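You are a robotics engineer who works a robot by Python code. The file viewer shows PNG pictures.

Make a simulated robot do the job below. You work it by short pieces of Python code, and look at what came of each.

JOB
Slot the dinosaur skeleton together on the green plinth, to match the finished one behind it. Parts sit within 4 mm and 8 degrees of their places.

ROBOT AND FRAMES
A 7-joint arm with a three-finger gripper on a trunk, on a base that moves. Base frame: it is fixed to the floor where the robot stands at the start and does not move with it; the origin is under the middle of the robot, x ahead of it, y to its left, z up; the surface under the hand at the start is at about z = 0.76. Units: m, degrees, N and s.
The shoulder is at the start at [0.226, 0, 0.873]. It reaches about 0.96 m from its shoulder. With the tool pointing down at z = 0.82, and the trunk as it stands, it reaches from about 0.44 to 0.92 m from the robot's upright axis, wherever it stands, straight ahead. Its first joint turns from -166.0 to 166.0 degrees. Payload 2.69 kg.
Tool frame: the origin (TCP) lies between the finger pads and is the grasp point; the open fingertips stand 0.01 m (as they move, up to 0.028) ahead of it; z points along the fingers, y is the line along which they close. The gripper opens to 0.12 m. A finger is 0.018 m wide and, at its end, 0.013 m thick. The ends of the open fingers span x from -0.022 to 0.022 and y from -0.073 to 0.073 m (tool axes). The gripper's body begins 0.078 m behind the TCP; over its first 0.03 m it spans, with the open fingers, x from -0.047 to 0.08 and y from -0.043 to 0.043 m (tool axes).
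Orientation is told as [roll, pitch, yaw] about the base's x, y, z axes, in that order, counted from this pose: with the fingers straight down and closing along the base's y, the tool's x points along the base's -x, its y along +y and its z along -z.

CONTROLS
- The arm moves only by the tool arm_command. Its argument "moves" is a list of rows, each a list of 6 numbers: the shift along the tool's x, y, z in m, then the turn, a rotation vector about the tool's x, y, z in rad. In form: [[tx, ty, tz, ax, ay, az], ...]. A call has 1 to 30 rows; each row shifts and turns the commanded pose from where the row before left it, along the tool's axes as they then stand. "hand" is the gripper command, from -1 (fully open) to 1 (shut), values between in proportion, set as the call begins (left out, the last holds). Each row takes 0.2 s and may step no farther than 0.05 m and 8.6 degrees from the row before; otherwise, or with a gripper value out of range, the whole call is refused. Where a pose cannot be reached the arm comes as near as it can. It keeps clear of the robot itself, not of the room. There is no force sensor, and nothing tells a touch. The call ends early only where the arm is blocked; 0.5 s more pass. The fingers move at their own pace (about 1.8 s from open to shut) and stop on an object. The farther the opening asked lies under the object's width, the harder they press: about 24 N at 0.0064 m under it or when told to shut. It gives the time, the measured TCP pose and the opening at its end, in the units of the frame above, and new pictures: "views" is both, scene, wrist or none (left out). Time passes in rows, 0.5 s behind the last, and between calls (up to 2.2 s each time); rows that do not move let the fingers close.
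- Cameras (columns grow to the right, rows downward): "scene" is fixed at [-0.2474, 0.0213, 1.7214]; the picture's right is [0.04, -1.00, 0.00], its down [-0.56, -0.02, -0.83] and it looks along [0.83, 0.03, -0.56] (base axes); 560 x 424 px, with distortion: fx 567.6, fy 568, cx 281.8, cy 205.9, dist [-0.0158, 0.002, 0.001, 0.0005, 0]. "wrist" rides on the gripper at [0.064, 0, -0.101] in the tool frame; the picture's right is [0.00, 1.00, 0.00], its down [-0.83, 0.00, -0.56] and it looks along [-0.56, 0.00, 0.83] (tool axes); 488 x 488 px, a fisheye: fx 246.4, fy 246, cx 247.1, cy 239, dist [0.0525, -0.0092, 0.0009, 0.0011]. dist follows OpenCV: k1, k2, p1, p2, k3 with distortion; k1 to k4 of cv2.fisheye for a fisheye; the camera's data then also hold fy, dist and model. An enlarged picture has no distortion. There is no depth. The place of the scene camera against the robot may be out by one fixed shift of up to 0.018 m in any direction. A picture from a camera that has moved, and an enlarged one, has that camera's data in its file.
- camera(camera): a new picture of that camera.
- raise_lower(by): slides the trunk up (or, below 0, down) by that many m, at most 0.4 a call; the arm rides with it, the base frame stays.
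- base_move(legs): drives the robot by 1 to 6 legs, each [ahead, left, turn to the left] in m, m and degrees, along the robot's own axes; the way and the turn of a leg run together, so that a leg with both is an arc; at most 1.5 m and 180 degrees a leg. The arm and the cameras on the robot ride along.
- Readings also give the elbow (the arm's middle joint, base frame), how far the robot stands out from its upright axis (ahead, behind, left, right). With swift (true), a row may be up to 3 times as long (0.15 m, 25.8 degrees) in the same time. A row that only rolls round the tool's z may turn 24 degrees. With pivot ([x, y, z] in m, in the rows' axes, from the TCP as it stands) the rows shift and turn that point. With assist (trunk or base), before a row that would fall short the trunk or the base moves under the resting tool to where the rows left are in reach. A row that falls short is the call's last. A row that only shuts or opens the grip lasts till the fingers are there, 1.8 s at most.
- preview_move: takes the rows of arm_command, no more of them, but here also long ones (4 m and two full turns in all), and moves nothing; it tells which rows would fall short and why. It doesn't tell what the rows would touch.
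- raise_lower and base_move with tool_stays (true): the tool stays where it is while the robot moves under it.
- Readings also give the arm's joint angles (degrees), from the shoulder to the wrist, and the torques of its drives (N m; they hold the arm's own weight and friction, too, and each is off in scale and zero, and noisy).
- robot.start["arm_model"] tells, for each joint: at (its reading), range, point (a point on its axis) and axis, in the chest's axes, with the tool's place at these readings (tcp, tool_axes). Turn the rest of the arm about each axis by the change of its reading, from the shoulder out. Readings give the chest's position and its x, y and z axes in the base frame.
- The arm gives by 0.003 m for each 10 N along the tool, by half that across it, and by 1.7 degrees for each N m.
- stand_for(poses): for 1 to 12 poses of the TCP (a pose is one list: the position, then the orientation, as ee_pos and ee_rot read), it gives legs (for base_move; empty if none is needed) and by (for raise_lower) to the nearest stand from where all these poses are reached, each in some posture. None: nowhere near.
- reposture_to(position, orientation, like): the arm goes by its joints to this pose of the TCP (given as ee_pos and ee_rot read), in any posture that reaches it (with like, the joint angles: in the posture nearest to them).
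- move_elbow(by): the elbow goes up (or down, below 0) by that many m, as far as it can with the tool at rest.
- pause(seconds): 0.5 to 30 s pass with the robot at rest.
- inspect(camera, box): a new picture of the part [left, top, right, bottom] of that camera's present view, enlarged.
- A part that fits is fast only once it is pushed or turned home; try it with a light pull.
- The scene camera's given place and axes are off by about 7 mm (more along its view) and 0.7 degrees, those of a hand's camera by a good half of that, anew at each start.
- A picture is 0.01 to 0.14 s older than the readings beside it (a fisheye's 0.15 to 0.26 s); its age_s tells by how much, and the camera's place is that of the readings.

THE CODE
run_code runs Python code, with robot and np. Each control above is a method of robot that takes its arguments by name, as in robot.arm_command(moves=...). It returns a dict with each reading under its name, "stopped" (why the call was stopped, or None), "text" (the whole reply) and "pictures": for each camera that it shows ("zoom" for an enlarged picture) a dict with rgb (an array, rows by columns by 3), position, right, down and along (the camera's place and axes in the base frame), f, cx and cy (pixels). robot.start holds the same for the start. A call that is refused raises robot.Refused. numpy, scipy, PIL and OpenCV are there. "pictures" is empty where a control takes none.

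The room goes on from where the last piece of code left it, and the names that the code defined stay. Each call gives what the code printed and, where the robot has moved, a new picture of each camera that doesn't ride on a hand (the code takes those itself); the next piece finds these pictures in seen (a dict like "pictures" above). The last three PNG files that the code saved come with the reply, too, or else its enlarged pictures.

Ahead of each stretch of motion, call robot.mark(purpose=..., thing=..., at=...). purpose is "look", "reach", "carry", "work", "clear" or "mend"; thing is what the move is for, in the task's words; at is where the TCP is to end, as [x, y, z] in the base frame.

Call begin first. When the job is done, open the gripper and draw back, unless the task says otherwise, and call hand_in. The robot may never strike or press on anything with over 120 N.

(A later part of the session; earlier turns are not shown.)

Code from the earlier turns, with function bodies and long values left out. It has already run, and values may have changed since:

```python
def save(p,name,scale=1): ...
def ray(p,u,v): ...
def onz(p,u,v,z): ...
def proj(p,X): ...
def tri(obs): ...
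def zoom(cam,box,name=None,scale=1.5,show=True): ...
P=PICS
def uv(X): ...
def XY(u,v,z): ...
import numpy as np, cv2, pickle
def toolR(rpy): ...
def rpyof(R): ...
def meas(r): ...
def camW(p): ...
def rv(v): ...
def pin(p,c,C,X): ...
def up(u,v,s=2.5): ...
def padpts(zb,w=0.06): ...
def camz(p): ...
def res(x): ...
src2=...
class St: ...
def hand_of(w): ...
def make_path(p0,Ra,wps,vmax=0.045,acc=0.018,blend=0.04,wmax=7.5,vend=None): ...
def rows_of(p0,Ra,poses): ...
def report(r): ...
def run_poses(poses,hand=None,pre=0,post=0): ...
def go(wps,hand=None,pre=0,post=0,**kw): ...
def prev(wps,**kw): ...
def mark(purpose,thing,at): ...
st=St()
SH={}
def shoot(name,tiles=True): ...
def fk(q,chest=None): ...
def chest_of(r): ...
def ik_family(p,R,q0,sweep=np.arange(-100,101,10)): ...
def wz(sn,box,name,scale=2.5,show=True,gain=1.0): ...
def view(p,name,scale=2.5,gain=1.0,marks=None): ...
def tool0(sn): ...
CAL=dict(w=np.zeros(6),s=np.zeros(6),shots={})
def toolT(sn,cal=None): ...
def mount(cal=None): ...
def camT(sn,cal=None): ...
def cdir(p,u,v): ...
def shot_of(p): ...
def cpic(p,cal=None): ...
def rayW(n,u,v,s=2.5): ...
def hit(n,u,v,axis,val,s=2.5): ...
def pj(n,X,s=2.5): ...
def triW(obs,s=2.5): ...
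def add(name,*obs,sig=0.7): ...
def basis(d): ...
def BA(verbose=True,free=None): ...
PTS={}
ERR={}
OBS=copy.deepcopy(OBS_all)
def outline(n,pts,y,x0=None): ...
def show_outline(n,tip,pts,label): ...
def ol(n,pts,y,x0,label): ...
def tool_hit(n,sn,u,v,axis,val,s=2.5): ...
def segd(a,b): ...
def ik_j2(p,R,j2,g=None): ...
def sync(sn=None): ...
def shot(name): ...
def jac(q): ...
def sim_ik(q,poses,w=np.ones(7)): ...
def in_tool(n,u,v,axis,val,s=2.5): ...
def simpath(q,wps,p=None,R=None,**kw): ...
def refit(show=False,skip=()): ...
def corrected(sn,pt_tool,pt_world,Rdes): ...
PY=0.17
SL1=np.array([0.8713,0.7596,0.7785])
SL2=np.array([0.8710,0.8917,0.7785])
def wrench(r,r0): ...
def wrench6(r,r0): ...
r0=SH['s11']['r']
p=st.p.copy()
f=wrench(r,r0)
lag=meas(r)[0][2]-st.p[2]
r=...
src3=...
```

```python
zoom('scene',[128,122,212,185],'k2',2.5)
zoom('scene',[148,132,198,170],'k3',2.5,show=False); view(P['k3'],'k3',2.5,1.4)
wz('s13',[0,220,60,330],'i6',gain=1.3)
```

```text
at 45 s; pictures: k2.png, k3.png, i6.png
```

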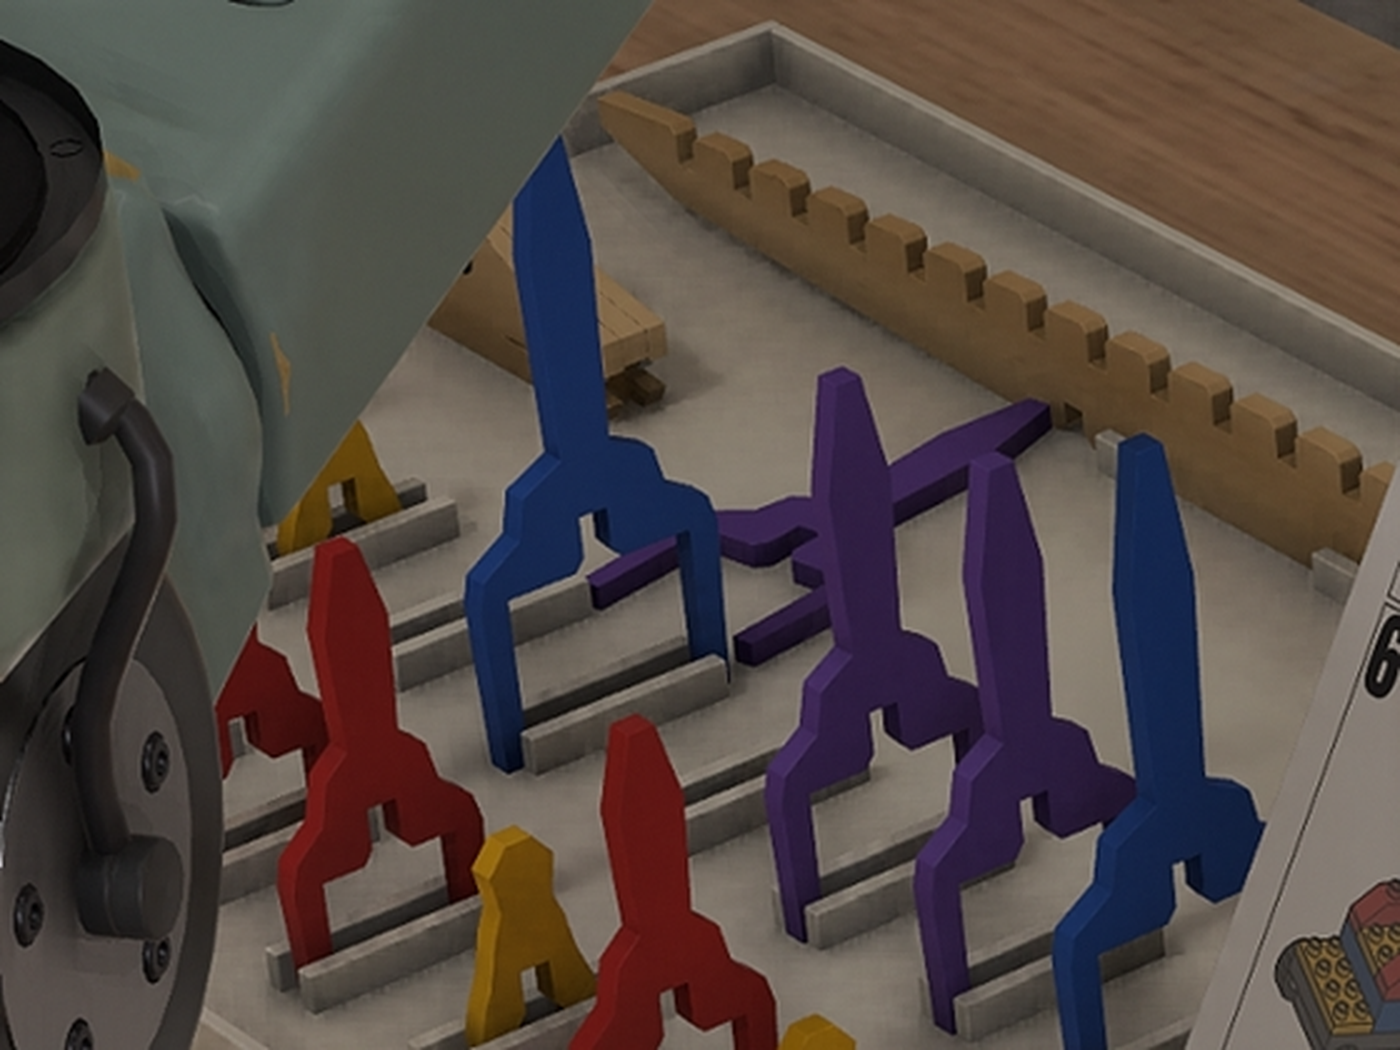

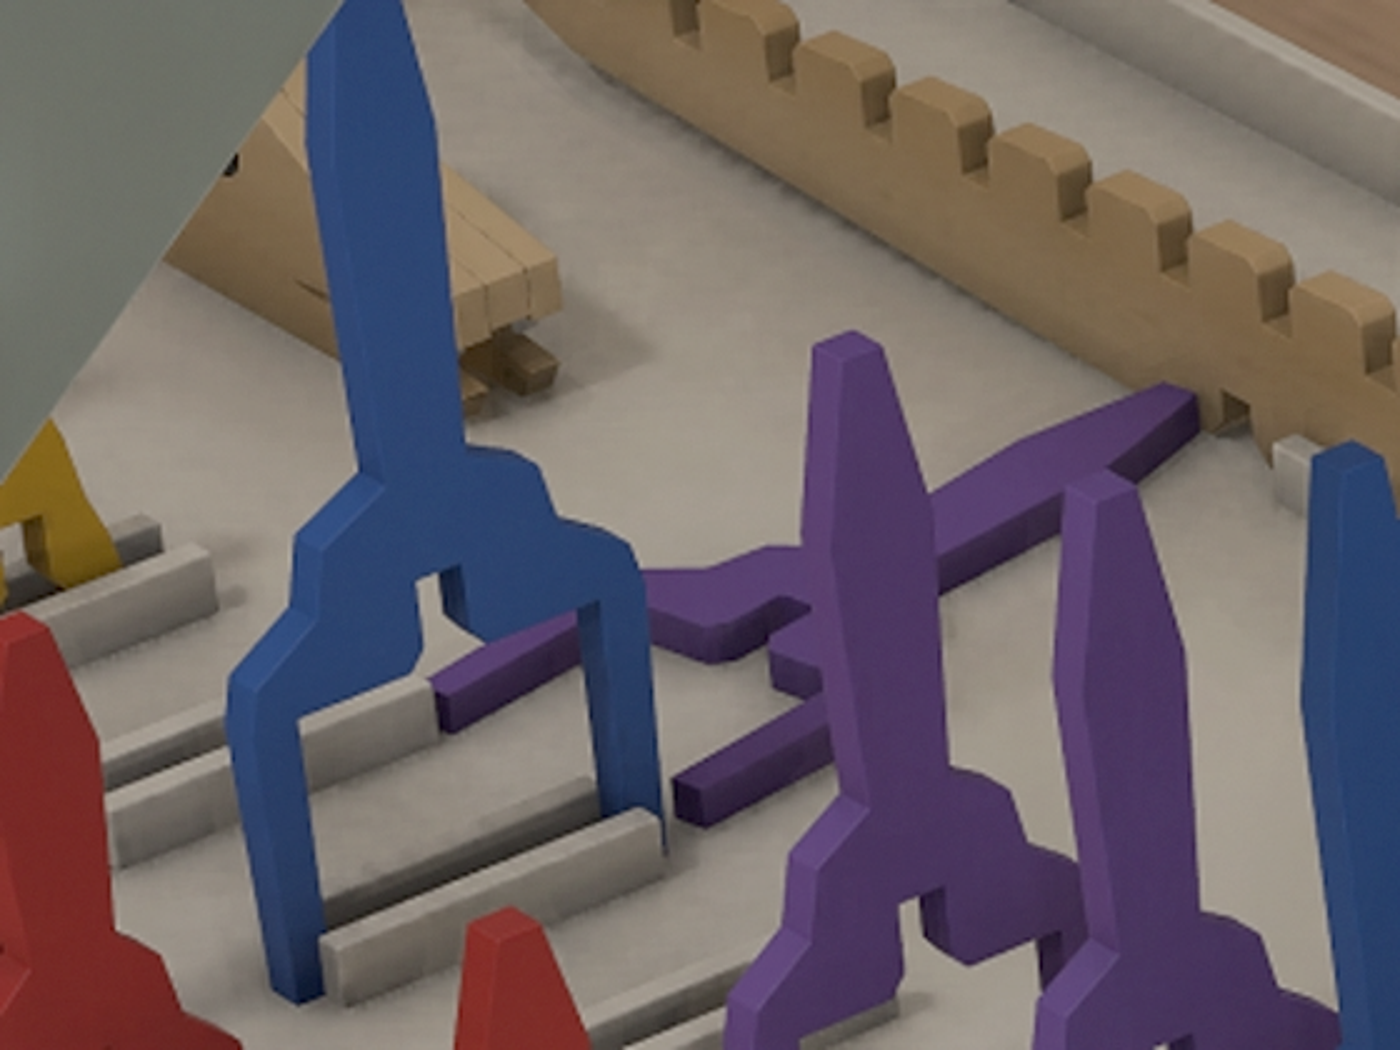

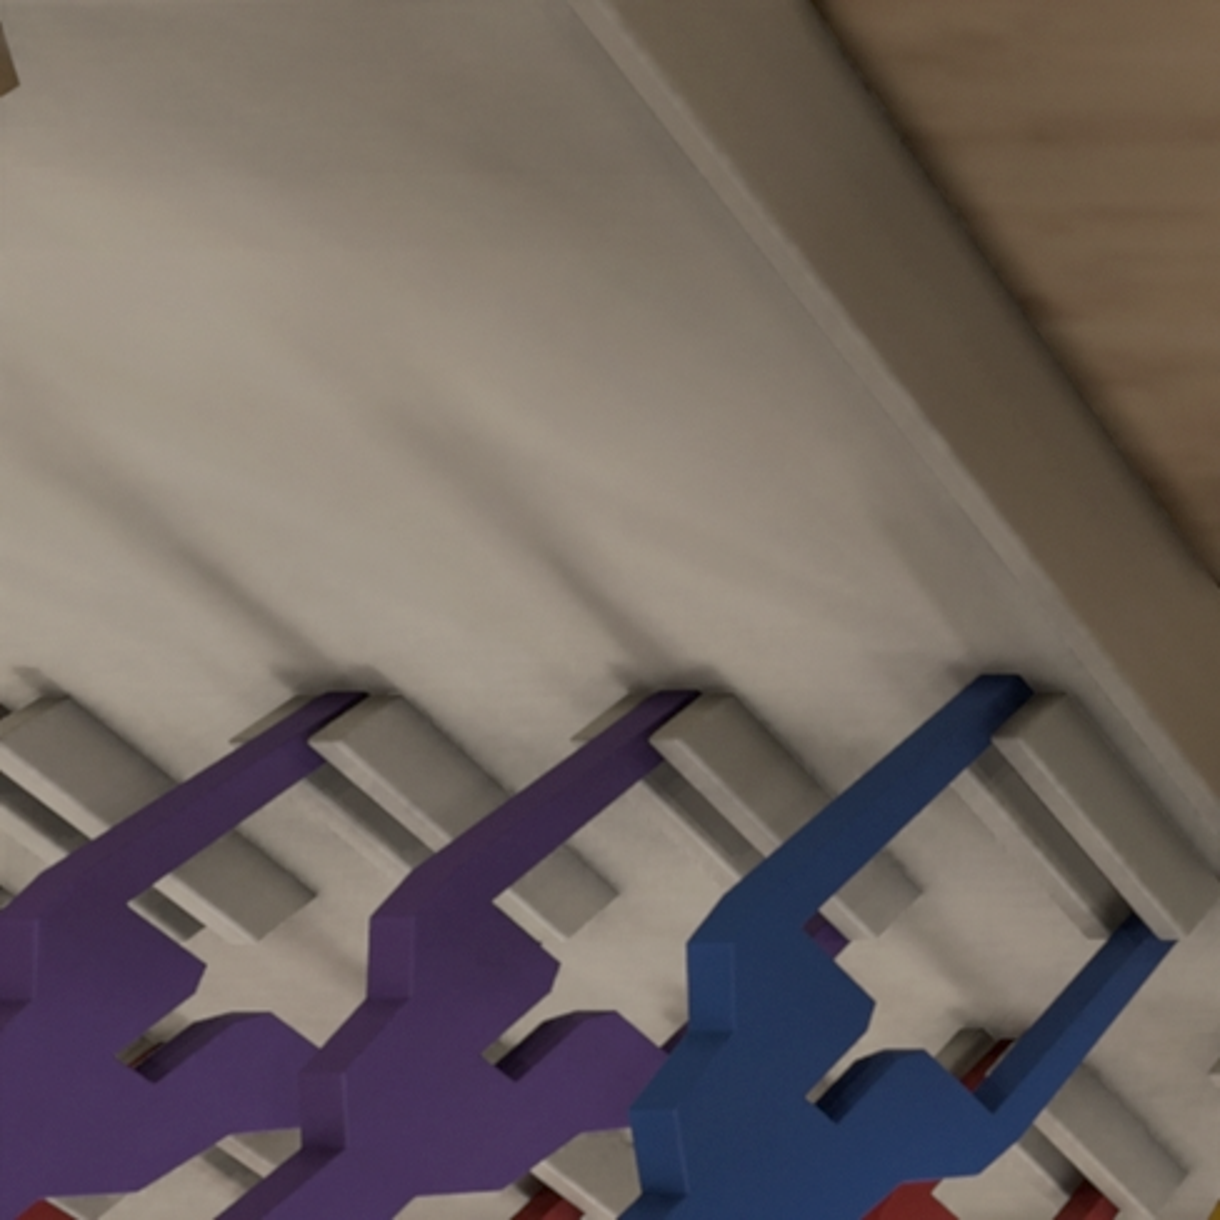

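```python
OBS.pop('b5')
zfl=0.7607
print('fallen',[hit('k3',u,v,2,zfl+0.006).round(4) for u,v in ((1168,383),(1198,395),(431,683),(445,697),(674,783),(697,796))])
xs=0.8465
def sp(n,pts): print(n,np.round([hit(n,u,v,0,xs)[1:] for u,v in pts],4).tolist())
sp('c6',[(184,508),(260,508),(443,503),(519,503),(704,498),(778,498),(965,494),(1038,494),(535,581),(607,581),(480,620),(640,614),(20,463),(165,460),(558,453),(705,452)])
sp('c5',[(50,558),(104,558),(237,553),(290,553),(423,547),(478,547),(609,541),(665,541),(799,536),(856,536),(991,531),(1049,531),(385,602),(433,601),(350,626),(470,622),(866,499),(976,497)])
sp('k1',[(107,316),(203,360),(298,406),(393,452),(491,500),(590,549),(690,598),(791,647),(893,697),(998,751),(1105,806),(1212,864),(750,718),(781,735),(748,750),(97,262),(1200,802),(105,385),(1160,990)])
sp('c7',[(407,506),(513,506),(440,560),(328,555),(300,617),(200,613),(131,633),(108,633),(40,635)])
# model's spine and skull, in the model's frame
xm=0.7575
print('model neck',np.round([hit('n3',u,v,0,xm-0.003)[1:] for u,v in ((585,642),(712,587),(875,681),(755,757),(552,755),(385,548),(460,584))],4).tolist())
print('model skull',np.round([hit('n3',u,v,0,xm-0.0085)[1:] for u,v in ((648,551),(673,412),(762,391),(915,472),(1017,576),(1229,727),(1217,768),(1152,821),(1180,806),(852,510))],4).tolist())
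```

```text
fallen [array([0.8424, 1.3993, 0.7667]), array([0.8432, 1.3938, 0.7667]), array([0.7261, 1.3969, 0.7667]), array([0.7253, 1.3925, 0.7667]), array([0.7331, 1.3539, 0.7667]), array([0.7333, 1.3491, 0.7667])]
c6 [[1.292, 0.7824], [1.2855, 0.7824], [1.2699, 0.7831], [1.2634, 0.783], [1.2478, 0.7837], [1.2414, 0.7836], [1.2257, 0.7841], [1.2195, 0.784], [1.2592, 0.7677], [1.2526, 0.7677], [1.2628, 0.7594], [1.2479, 0.7605], [1.3058, 0.7905], [1.2939, 0.7909], [1.2618, 0.7917], [1.2497, 0.7917]]
c5 [[1.4265, 0.7767], [1.4201, 0.7766], [1.4038, 0.7777], [1.3976, 0.7776], [1.3814, 0.7789], [1.375, 0.7788], [1.3592, 0.7801], [1.3527, 0.78], [1.3369, 0.7811], [1.3303, 0.781], [1.3145, 0.782], [1.3078, 0.7819], [1.3918, 0.764], [1.3857, 0.7642], [1.3991, 0.7568], [1.3832, 0.7578], [1.328, 0.7898], [1.3157, 0.7901]]
k1 [[1.5379, 0.7739], [1.5151, 0.7754], [1.4929, 0.7764], [1.4711, 0.7774], [1.4488, 0.7783], [1.4266, 0.7792], [1.4044, 0.7801], [1.3824, 0.7811], [1.3604, 0.782], [1.3381, 0.7826], [1.3158, 0.7832], [1.2937, 0.7833], [1.3933, 0.7667], [1.3865, 0.7668], [1.3944, 0.7616], [1.5388, 0.7817], [1.2953, 0.7915], [1.5405, 0.7627], [1.307, 0.7601]]
c7 [[1.171, 0.8343], [1.1511, 0.8341], [1.1493, 0.8162], [1.174, 0.8183], [1.1618, 0.7926], [1.1865, 0.7948], [1.1977, 0.7852], [1.2034, 0.7853], [1.2196, 0.7845]]
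model neck [[0.1519, 0.8657], [0.1379, 0.8859], [0.114, 0.885], [0.1258, 0.8621], [0.1518, 0.8438], [0.1819, 0.8631], [0.1705, 0.8639]]
model skull [[0.1457, 0.891], [0.1479, 0.9153], [0.1376, 0.9259], [0.116, 0.9258], [0.0998, 0.918], [0.0693, 0.912], [0.069, 0.9048], [0.0742, 0.8912], [0.0717, 0.8959], [0.1221, 0.9147]]
at 45 s; pictures: none, as the robot has not moved
```

```python
src2=src2.replace("k=np.arange(n); v=np.minimum(np.minimum((k+0.7)*acc,(n-k-0.3)*acc),vmax)",
 "k=np.arange(n); v=np.minimum(np.minimum((k+0.7)*acc,(n-k-0.3)*acc if vend is None else np.r_[vend,[1]*60][n-1-k]),vmax)")
exec(src2)
SOFT=[0.0012,0.005,0.013,0.027]
CH0=len(st.log)-6
for e in st.log[-6:]: pass
Y90T=toolR([0,0,90.35]); G=np.array([0.849,1.322,0.798])
mark('clear','second leg pair',(st.p[0],st.p[1],0.90))
r=go([(st.p+[0,0,0.003],None)],hand=hand_of(0.022),pre=1); st.log[-1][2]['contact']=True
mark('reach','spine',G)
w=[((st.p[0],st.p[1],0.925),None,0.04),((G[0],G[1],0.925),Y90T,0.07),(G,None)]
Q=simpath(st.r['joint angles'],w)
r=go(w,vend=SOFT,post=1,wmax=8.3)
d=shot('s14'); save(d['full'],'w.png',2)
wz('s14',[180,40,320,290],'l1',gain=1.3)
zoom('scene',[160,105,215,165],'l2',2)
```

```text
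t 45.8 meas [0.8694 0.8918 0.8466] [  0.2   0.2 179.8] | cmd [0.8694 0.8911 0.8462] [  0.16   0.3  179.61] | grip 0.022 stopped None
   q [-37.3, 105.1, 94.9, 95.2, 75.4, 83.7, -57.9] elbow [0.648 1.177 1.112] trunk [-0.599, 0.014] tau [-0.64, 17.45, -11.39, -3.22, -0.01, 0.04, 0.04]
   EXTRA {"joints allow a turn about the tool's z of": [230.0, -120.0]}
n 20 end q [-74.  91.  89.  81.  89.  91.  82.] j2 range 91.0 110.0 j6 max 100.0 card min 0.088 at 0
t 50.0 meas [0.848  1.323  0.8004] [ 0.  -0.2 90.7] | cmd [0.849 1.322 0.798] [ 0.    0.   90.35] | grip 0.022 stopped None
   q [-74.3, 91.7, 89.7, 80.7, 88.6, 90.9, 81.3] elbow [0.488 1.335 1.03 ] trunk [-0.599, 0.014] tau [0.06, 18.98, -10.44, -0.92, 0.2, -0.08, -0.04]
   EXTRA {"joints allow a turn about the tool's z of": [90.0, -250.0]}
at 50 s; pictures: scene, w.png, l1.png, l2.png
```

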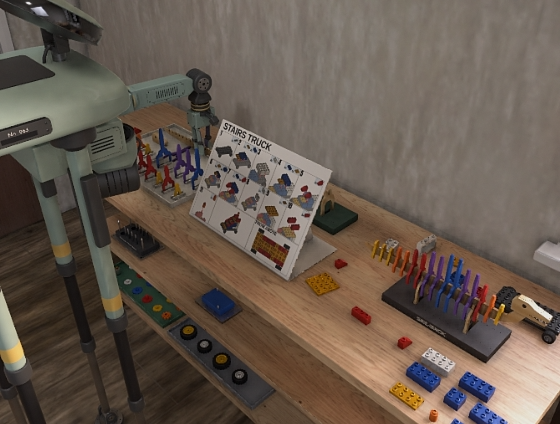

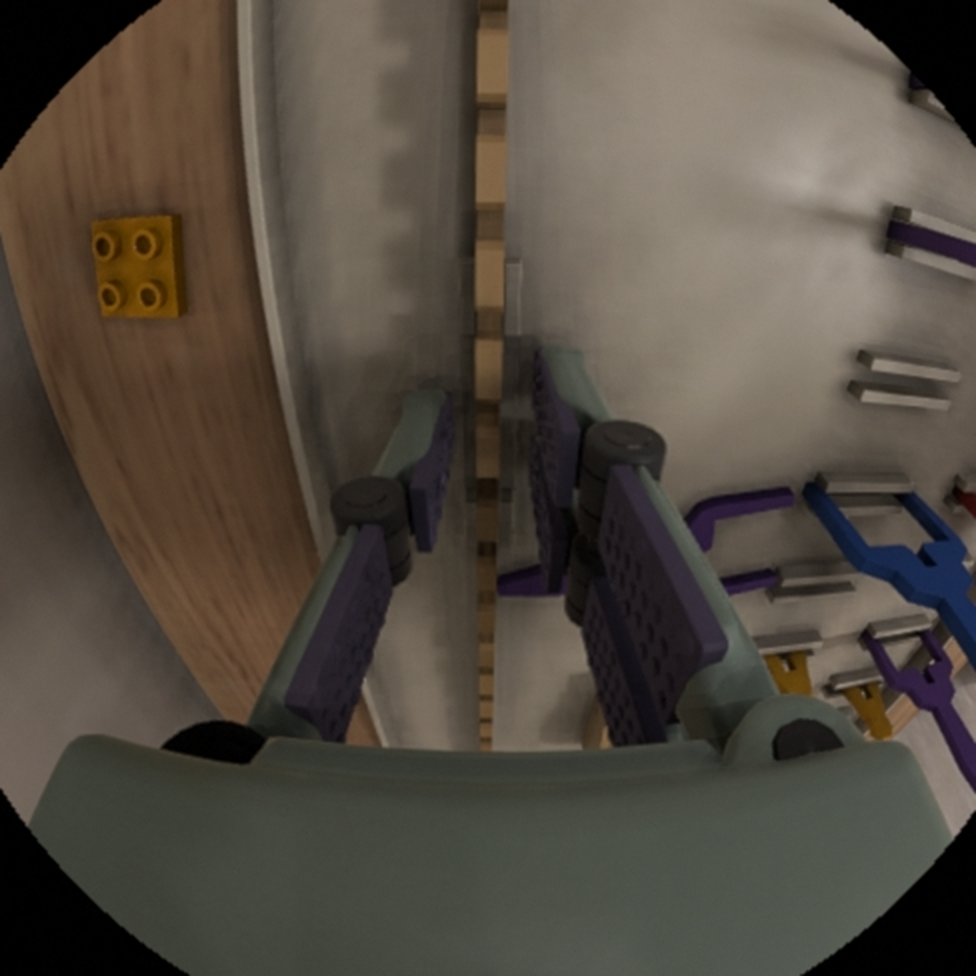

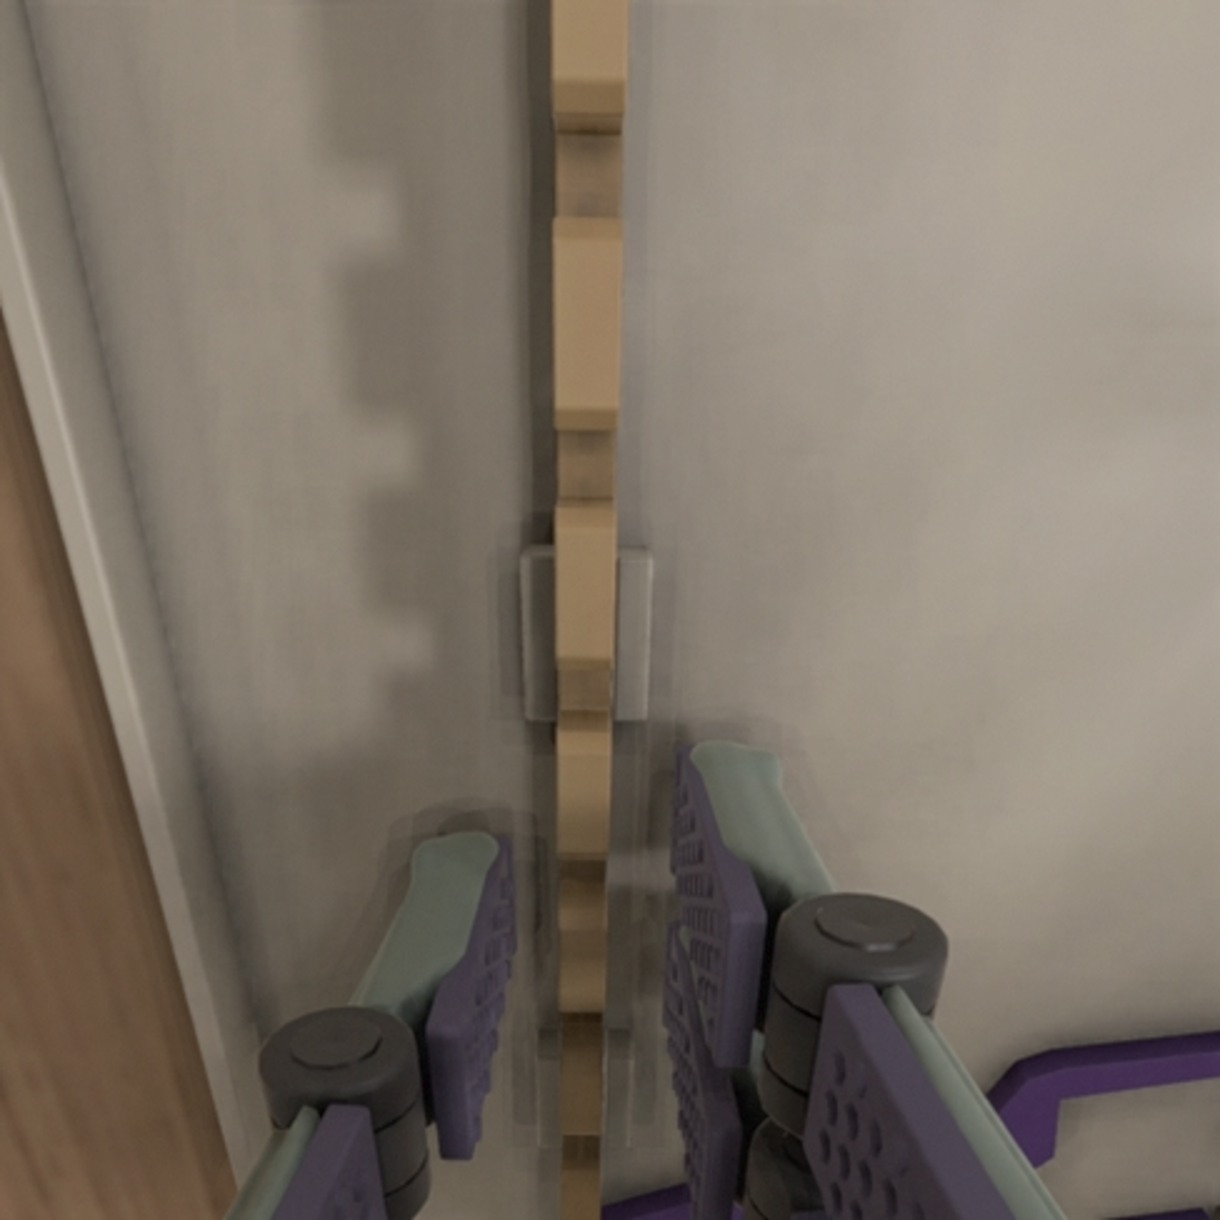

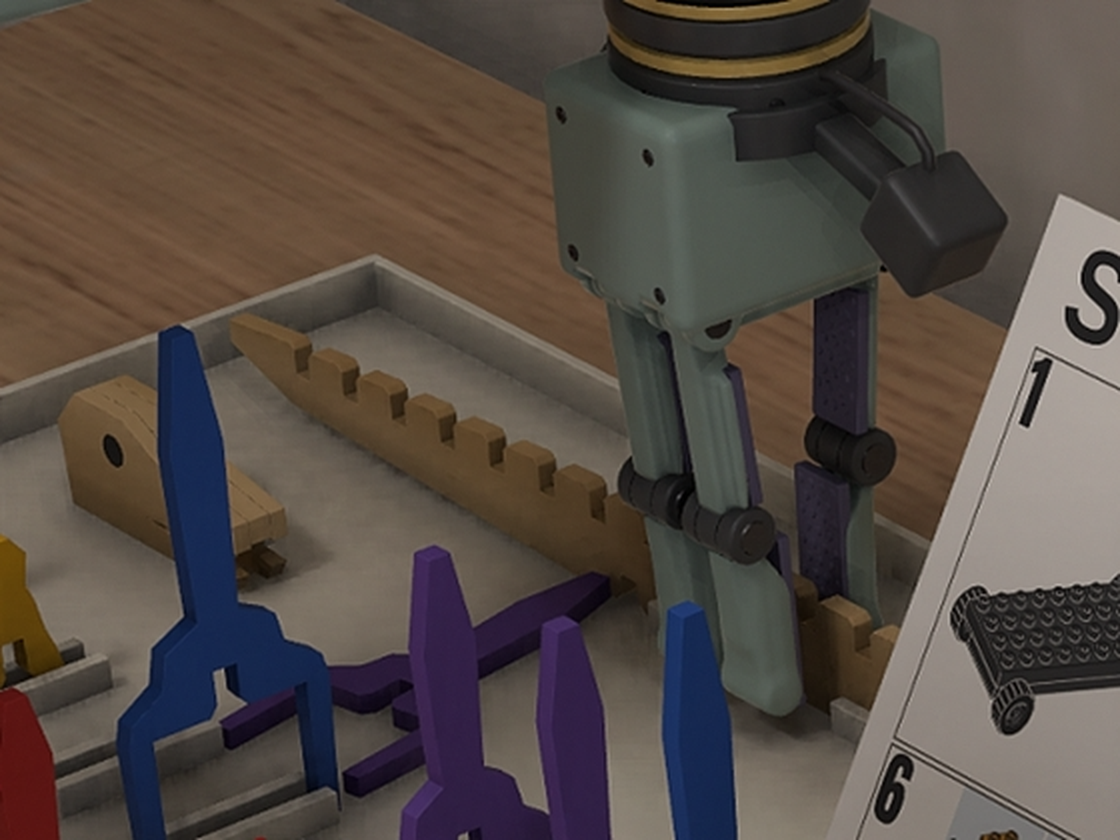

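```python
refit(True)
t,R=toolT('s14'); print(t,rpyof(R))
zt_=t[2]-0.791
for u,v in ((553,80),(626,80),(554,236),(622,236),(555,410),(618,410),(557,510),(614,510),(558,657),(612,657),(558,727),(610,727),(559,853),(607,853),(561,1010),(603,1010)):
    print((u,v),in_tool('l1',u,v,2,zt_+0.0005))
Y90P=toolR([0,0,90+PY])
MID=0.5*(SL1+SL2)
w=[((st.p[0],st.p[1],0.92),None,0.04),((MID[0],MID[1],0.92),Y90P,0.025),((MID[0],MID[1],0.868),None)]
Q=simpath(st.r['joint angles'],w)
t,R,_=fk(st.r['joint angles'])
for j2 in (97,102):
    q,_=ik_j2(t,R,j2); print(fk(q)[2][3]); Q=simpath(q,w)
```

```text
refit [-1.27  0.55  2.12] [0.25 0.08 0.08]
[[-1.34  0.65 -0.34  0.04  0.11  0.27]
 [ 0.55 -0.23 -0.52 -0.28  0.02 -0.09]
 [ 0.49 -0.83  0.58 -0.28  0.02  0.11]
 [ 0.3   0.41  0.28 -0.05 -0.08  0.27]]
[0.8476 1.3231 0.8002] [ 0.1232 -0.2423 90.8768]
(553, 80) [ 0.0824 -0.0029  0.0097]
(626, 80) [0.0824 0.003  0.0097]
(554, 236) [ 0.0725 -0.003   0.0097]
(622, 236) [0.0725 0.0029 0.0097]
(555, 410) [ 0.0597 -0.0032  0.0097]
(618, 410) [0.0597 0.0027 0.0097]
(557, 510) [ 0.0513 -0.0032  0.0097]
(614, 510) [0.0514 0.0024 0.0097]
(558, 657) [ 0.0374 -0.0034  0.0097]
(612, 657) [0.0374 0.0024 0.0097]
(558, 727) [ 0.0299 -0.0035  0.0097]
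(610, 727) [0.0299 0.0022 0.0097]
(559, 853) [ 0.0148 -0.0037  0.0097]
(607, 853) [0.0148 0.002  0.0097]
(561, 1010) [-0.0077 -0.0039  0.0097]
(603, 1010) [-0.0077  0.0016  0.0097]
n 17 end q [-28. 101.  89.  90.  79.  91.  27.] j2 range 93.0 104.0 j6 max 99.0 card min 0.073 at 16
[0.4879 1.3344 1.0629]
n 17 end q [-28. 107.  95.  90.  73.  85.  28.] j2 range 98.0 110.0 j6 max 94.0 card min 0.095 at 16
[0.4907 1.3287 1.0903]
n 17 end q [-27. 112. 101.  90.  67.  80.  30.] j2 range 103.0 116.0 j6 max 89.0 card min 0.11 at 16
at 50 s; pictures: none, as the robot has not moved
```

```python
mark('carry','spine',(MID[0],MID[1],0.869))
r=robot.move_elbow(by=0.06); report(r)
t,R=toolT('s14'); st.p=0.5*(t+meas(r)[0]); st.R=R.copy(); CH0=len(st.log)
print(st.p,rpyof(st.R))
pg=st.p+st.R@np.array([0,-0.0009,0.0015]); Rg=st.R@rv([0,0,np.radians(0.6)])
w=[((pg[0],pg[1],0.925),None,0.04),((MID[0],MID[1],0.925),Y90P,0.025),((MID[0],MID[1],0.895),None)]
poses=[(pg,Rg)]*4+make_path(pg,Rg,w,vend=SOFT)
r=run_poses(poses,hand=1.0,post=1)
d=shot('s15'); save(d['full'],'w.png',2)
wz('s15',[205,45,290,130],'l3',gain=1.6)
zoom('scene',[290,150,384,220],'l4',2)
```

```text
t 51.0 meas [0.8482 1.3224 0.8006] [ 0.  -0.3 90.7] | cmd [0.8477 1.3225 0.8001] [ 0.08 -0.25 90.43] | grip 0.022 stopped None
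   q [-73.1, 102.2, 102.7, 80.8, 75.9, 80.0, 82.6] elbow [0.49  1.327 1.09 ] trunk [-0.599, 0.014] tau [-0.79, 19.27, -10.69, -3.58, 0.05, 0.1, 0.05]
[0.8479 1.3227 0.8004] [ 0.1232 -0.2423 90.8768]
t 55.7 meas [0.8677 0.8255 0.8942] [ 0.1  0.2 90. ] | cmd [0.8712 0.8256 0.895 ] [ 0.    0.   90.17] | grip 0.0059 stopped None
   q [-28.4, 107.2, 91.5, 89.1, 72.6, 88.7, 28.2] elbow [0.669 1.13  1.126] trunk [-0.599, 0.014] tau [-0.7, 17.73, -10.81, -3.26, 0.04, 0.01, 0.04]
   EXTRA {"joints allow a turn about the tool's z of": [140.0, -200.0]}
at 56 s; pictures: scene, w.png, l3.png, l4.png
```

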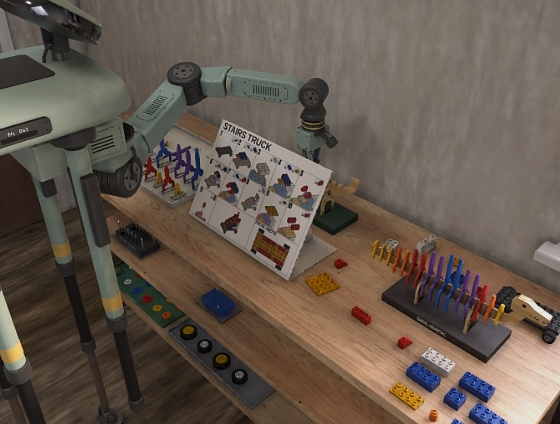

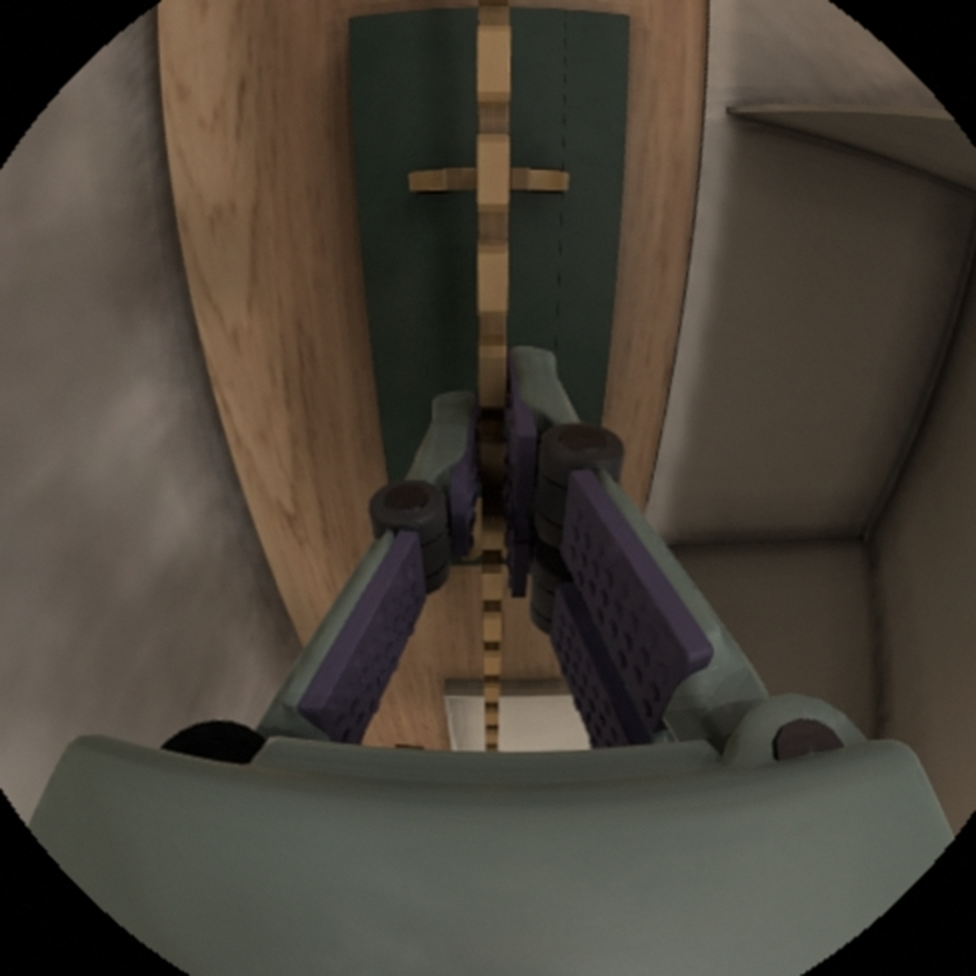

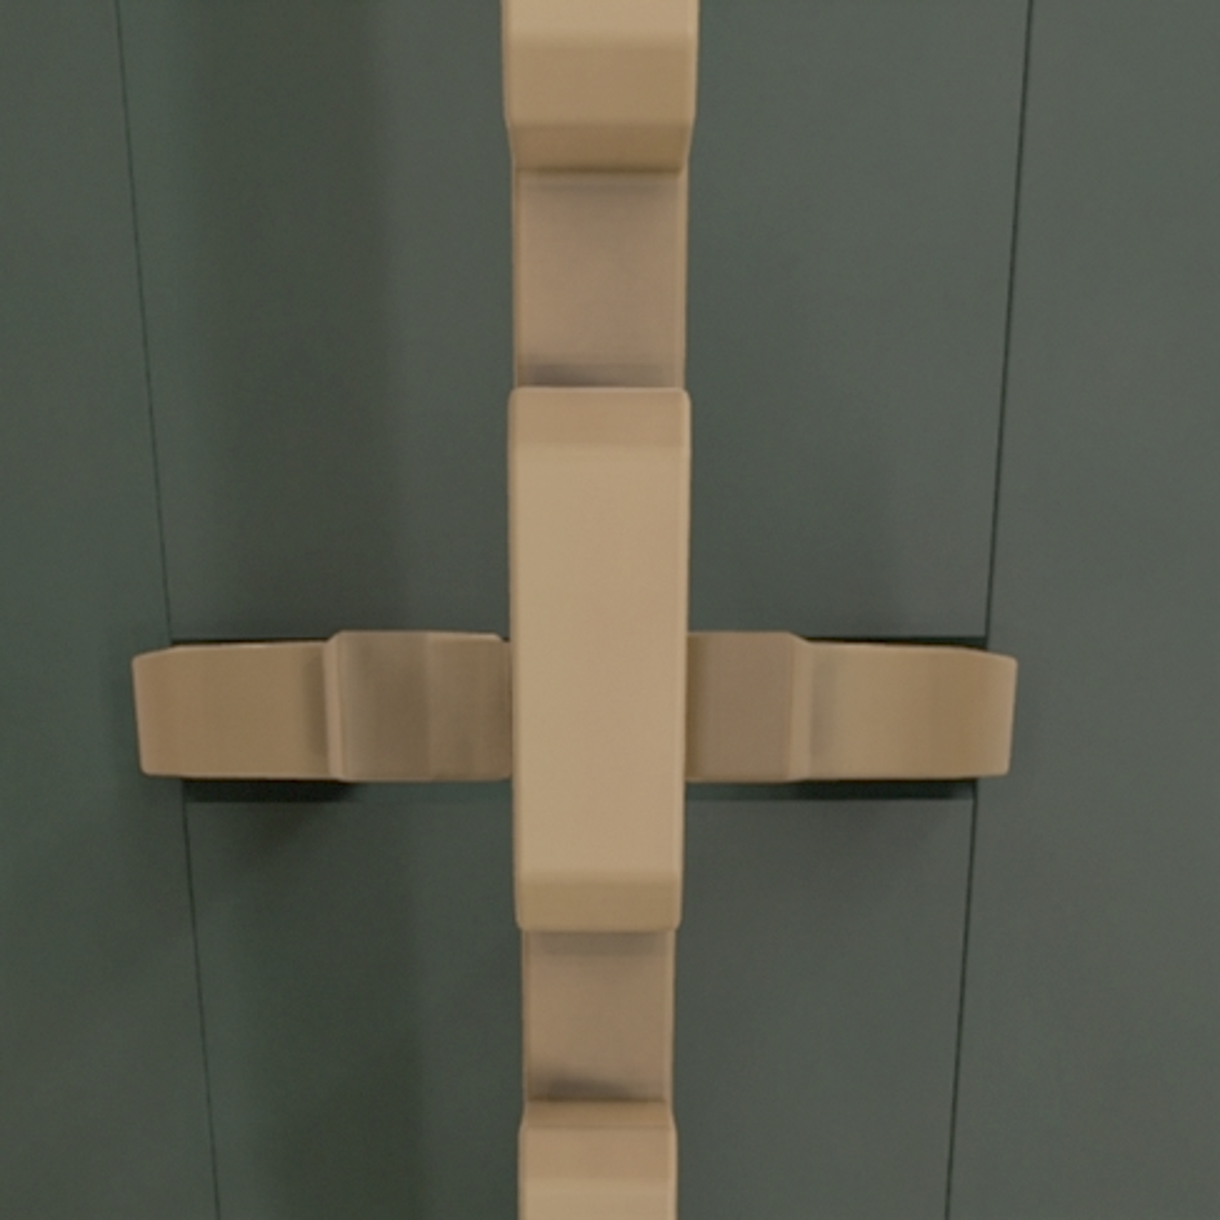

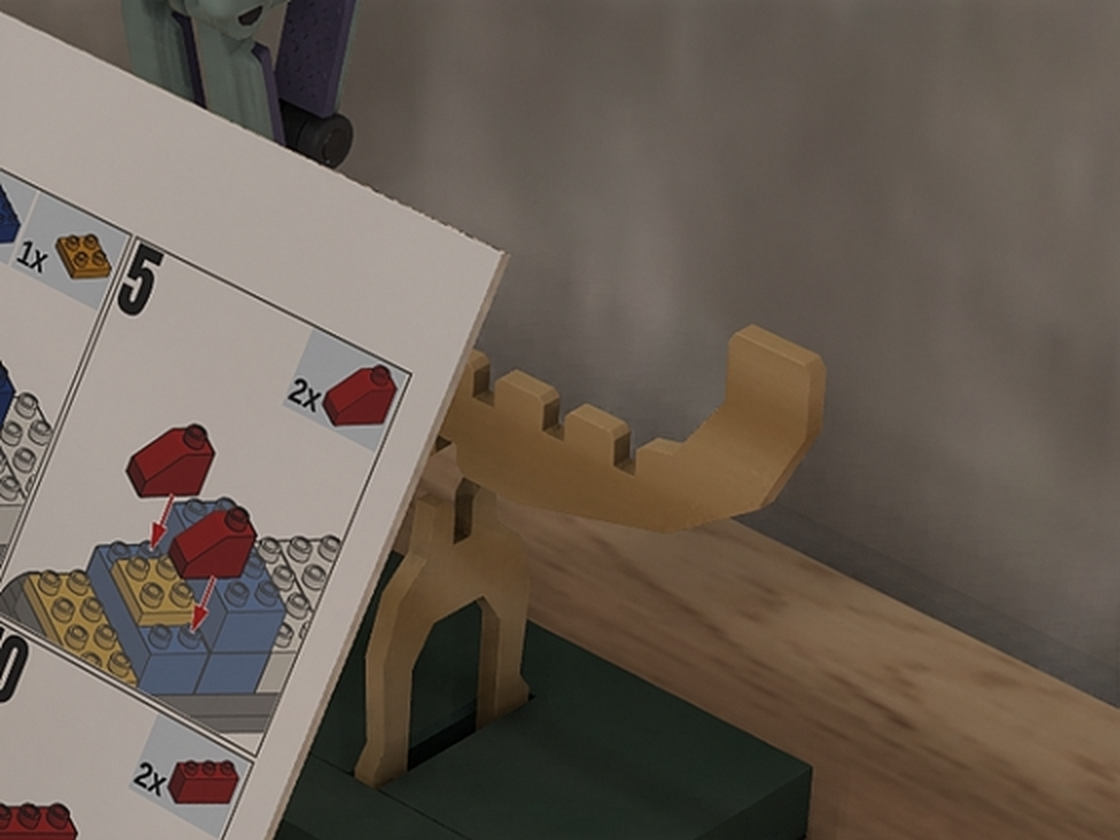

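```python
t,R=toolT('s15'); print(t,rpyof(R))
zs=0.7990-0.7918
A=0.5*(in_tool('l3',600,445,2,zs)+in_tool('l3',600,875,2,zs)); print('tooth tool',A,'world',t+R@A)
print('tooth walls',in_tool('l3',600,388,2,zs+0.003),in_tool('l3',600,928,2,zs+0.003))
print('widths',in_tool('l3',509,445,2,zs),in_tool('l3',690,445,2,zs),in_tool('l3',516,875,2,zs),in_tool('l3',683,875,2,zs))
H=np.mean([hit('l3',u,v,2,0.8513) for u,v in ((340,632),(342,780),(797,633),(790,780))],0); print('horn centre',H)
s=[hit('l3',u,v,2,0.779) for u,v in ((119,0),(217,1219),(1031,0),(947,1219))]; print(np.array(s))
print('plinth yaw',[np.degrees(np.arctan2(-(b-a)[0],(b-a)[1])) for a,b in ((s[0],s[1]),(s[2],s[3]))])
wz('s15',[215,250,280,380],'l5',gain=1.6)
wz('s15',[160,0,330,60],'l6',gain=1.6)
```

```text
[0.8688 0.8254 0.8947] [ 0.0866  0.1867 90.0897]
tooth tool [0.0659 0.0004 0.0072] world [0.8685 0.7595 0.8877]
tooth walls [0.0739 0.0003 0.0102] [0.0578 0.0003 0.0102]
widths [ 0.0721 -0.0027  0.0072] [0.0721 0.0034 0.0072] [ 0.0596 -0.0028  0.0072] [0.0596 0.0034 0.0072]
horn centre [0.8702 0.7601 0.8513]
[[0.8999 0.7216 0.779 ]
 [0.8998 0.7934 0.779 ]
 [0.8412 0.7215 0.779 ]
 [0.8408 0.7933 0.779 ]]
plinth yaw [np.float64(0.05644184548521163), np.float64(0.284850327159281)]
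at 56 s; pictures: l5.png, l6.png
```

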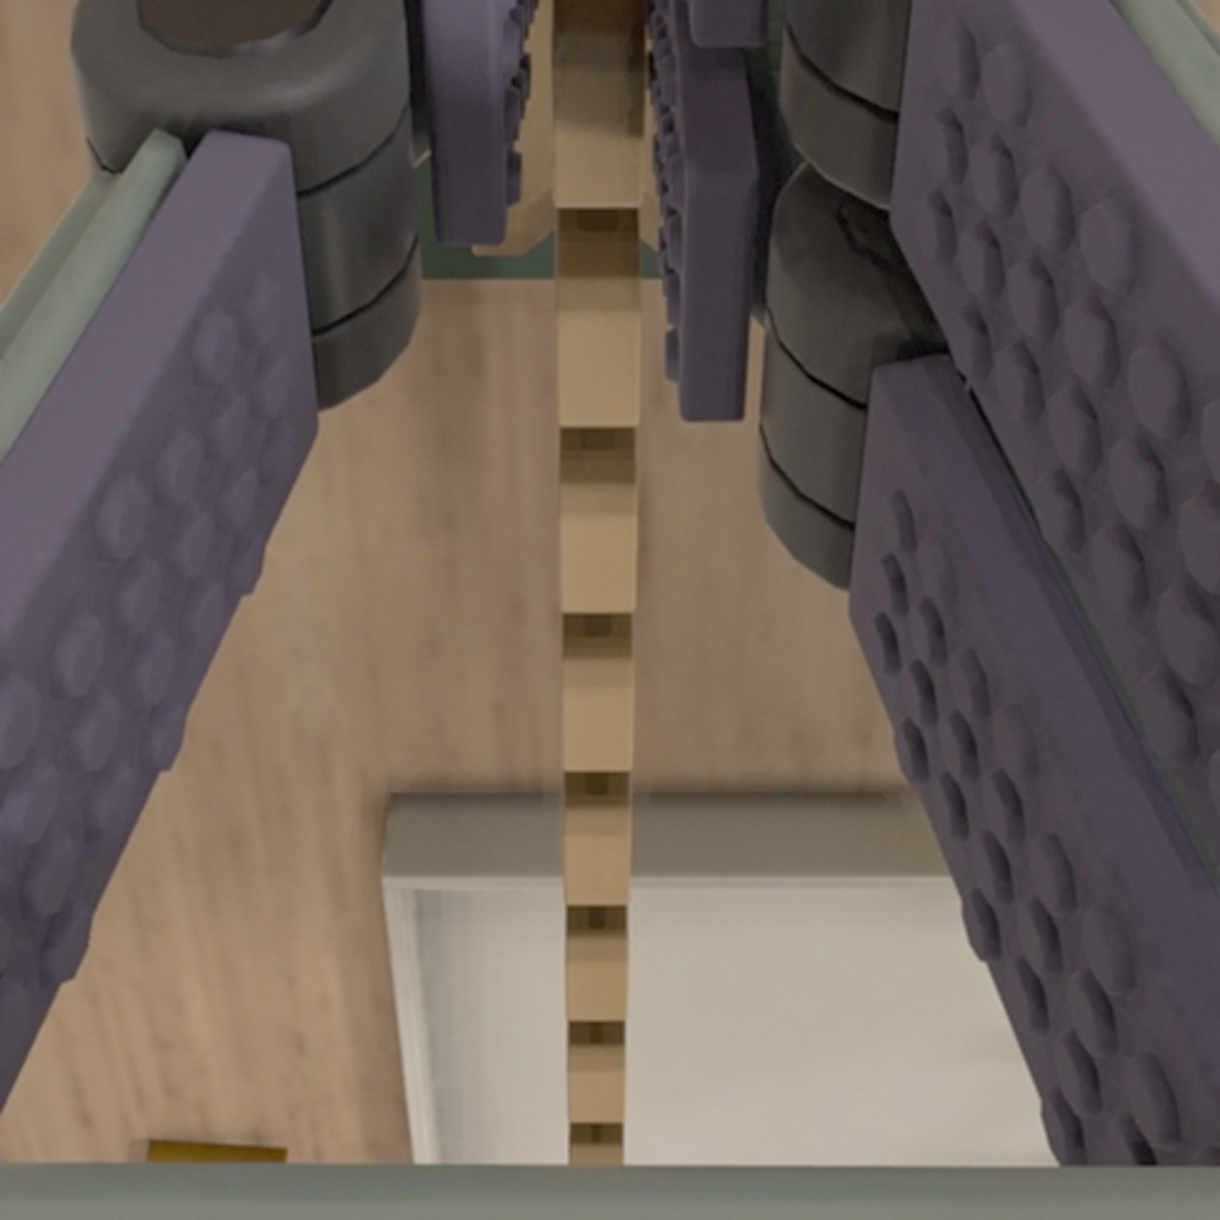

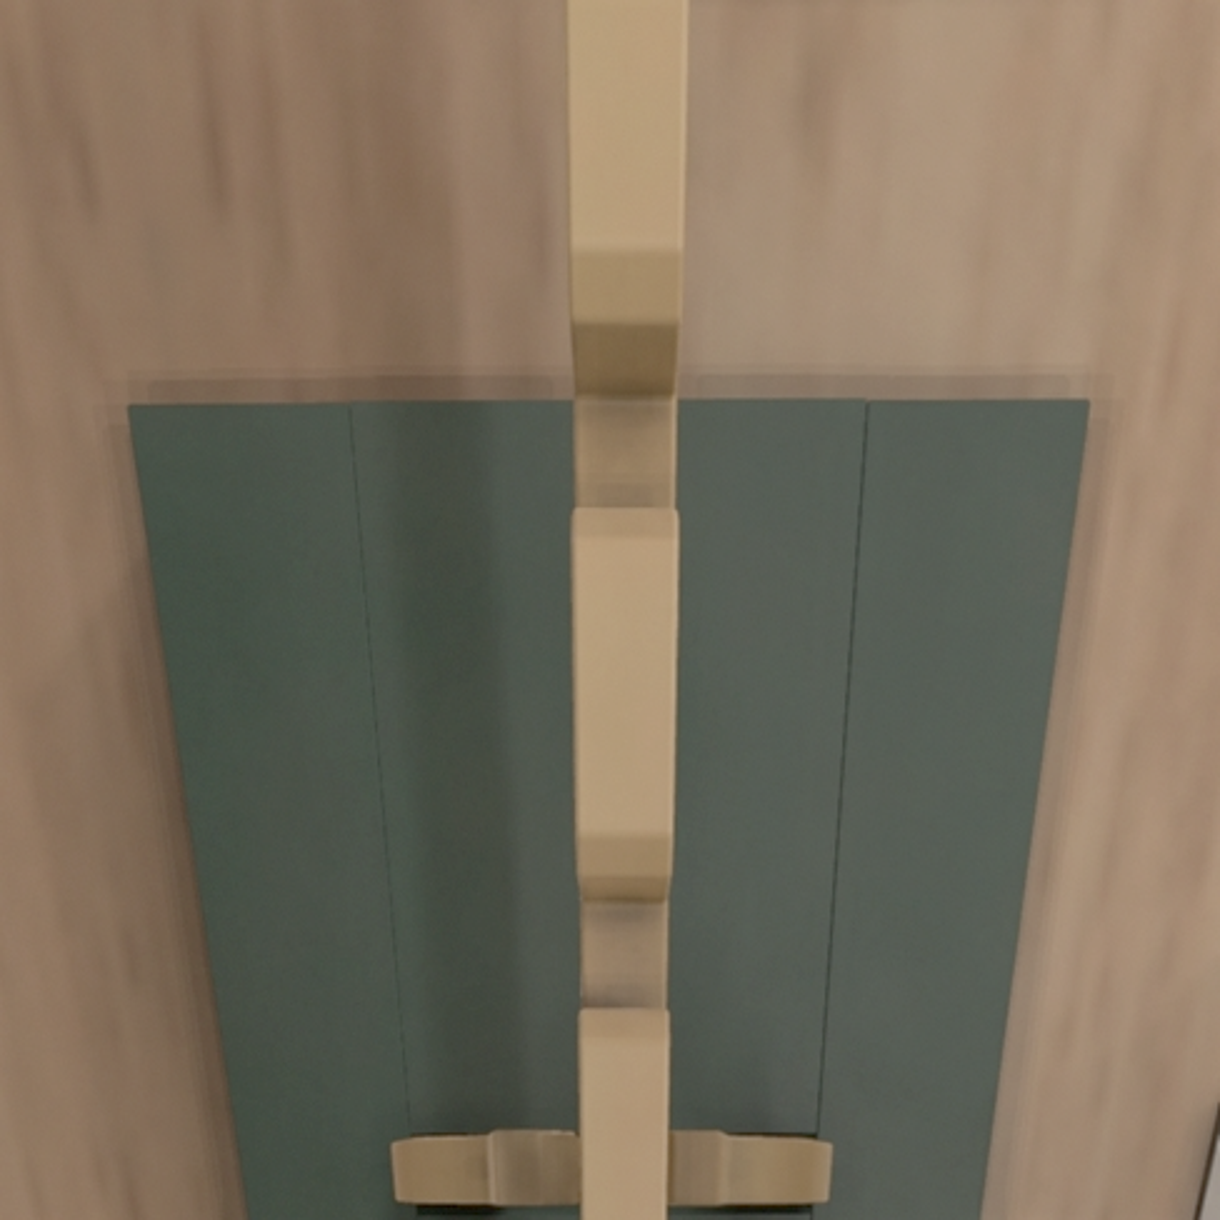

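```python
print(in_tool('l5',596,1100,2,0.018),in_tool('l6',627,200,2,0.005))
add('gBRt',('l6',128,405)); add('gFRt',('l6',1089,401)); 
r0=st.r; p=st.p+[0.0019,0.0004,0]; Rn=rv([0,0,np.radians(0.08)])@st.R
poses=[(p+[0,0,-0.002],Rn)]+make_path(p+[0,0,-0.002],Rn,[((p[0],p[1],0.8662),None)],acc=0.004,vmax=0.006)
r=run_poses(poses,post=1); st.log[-1][2]['contact']=True
print('force',wrench(r,r0))
d=shot('s16')
wz('s16',[205,45,290,130],'l3b',gain=1.6)
zoom('scene',[305,170,365,215],'l4b',2,show=False); view(P['l4b'],'l4b',2,1.4)
```

```text
[-0.1699 -0.0006  0.018 ] [0.1057 0.0005 0.005 ]
t 57.3 meas [0.869  0.8254 0.8656] [ 0.  0. 90.] | cmd [0.873  0.826  0.8662] [ 0.    0.   90.25] | grip 0.0059 stopped None
   q [-28.4, 105.2, 93.5, 90.1, 74.7, 86.5, 27.7] elbow [0.673 1.13  1.117] trunk [-0.599, 0.014] tau [0.11, 17.58, -10.08, -3.16, 0.0, -0.06, -0.01]
   EXTRA {"joints allow a turn about the tool's z of": [140.0, -200.0]}
force [-0.212   0.9076  1.39  ]
at 57 s; pictures: scene, l3b.png, l4b.png
```

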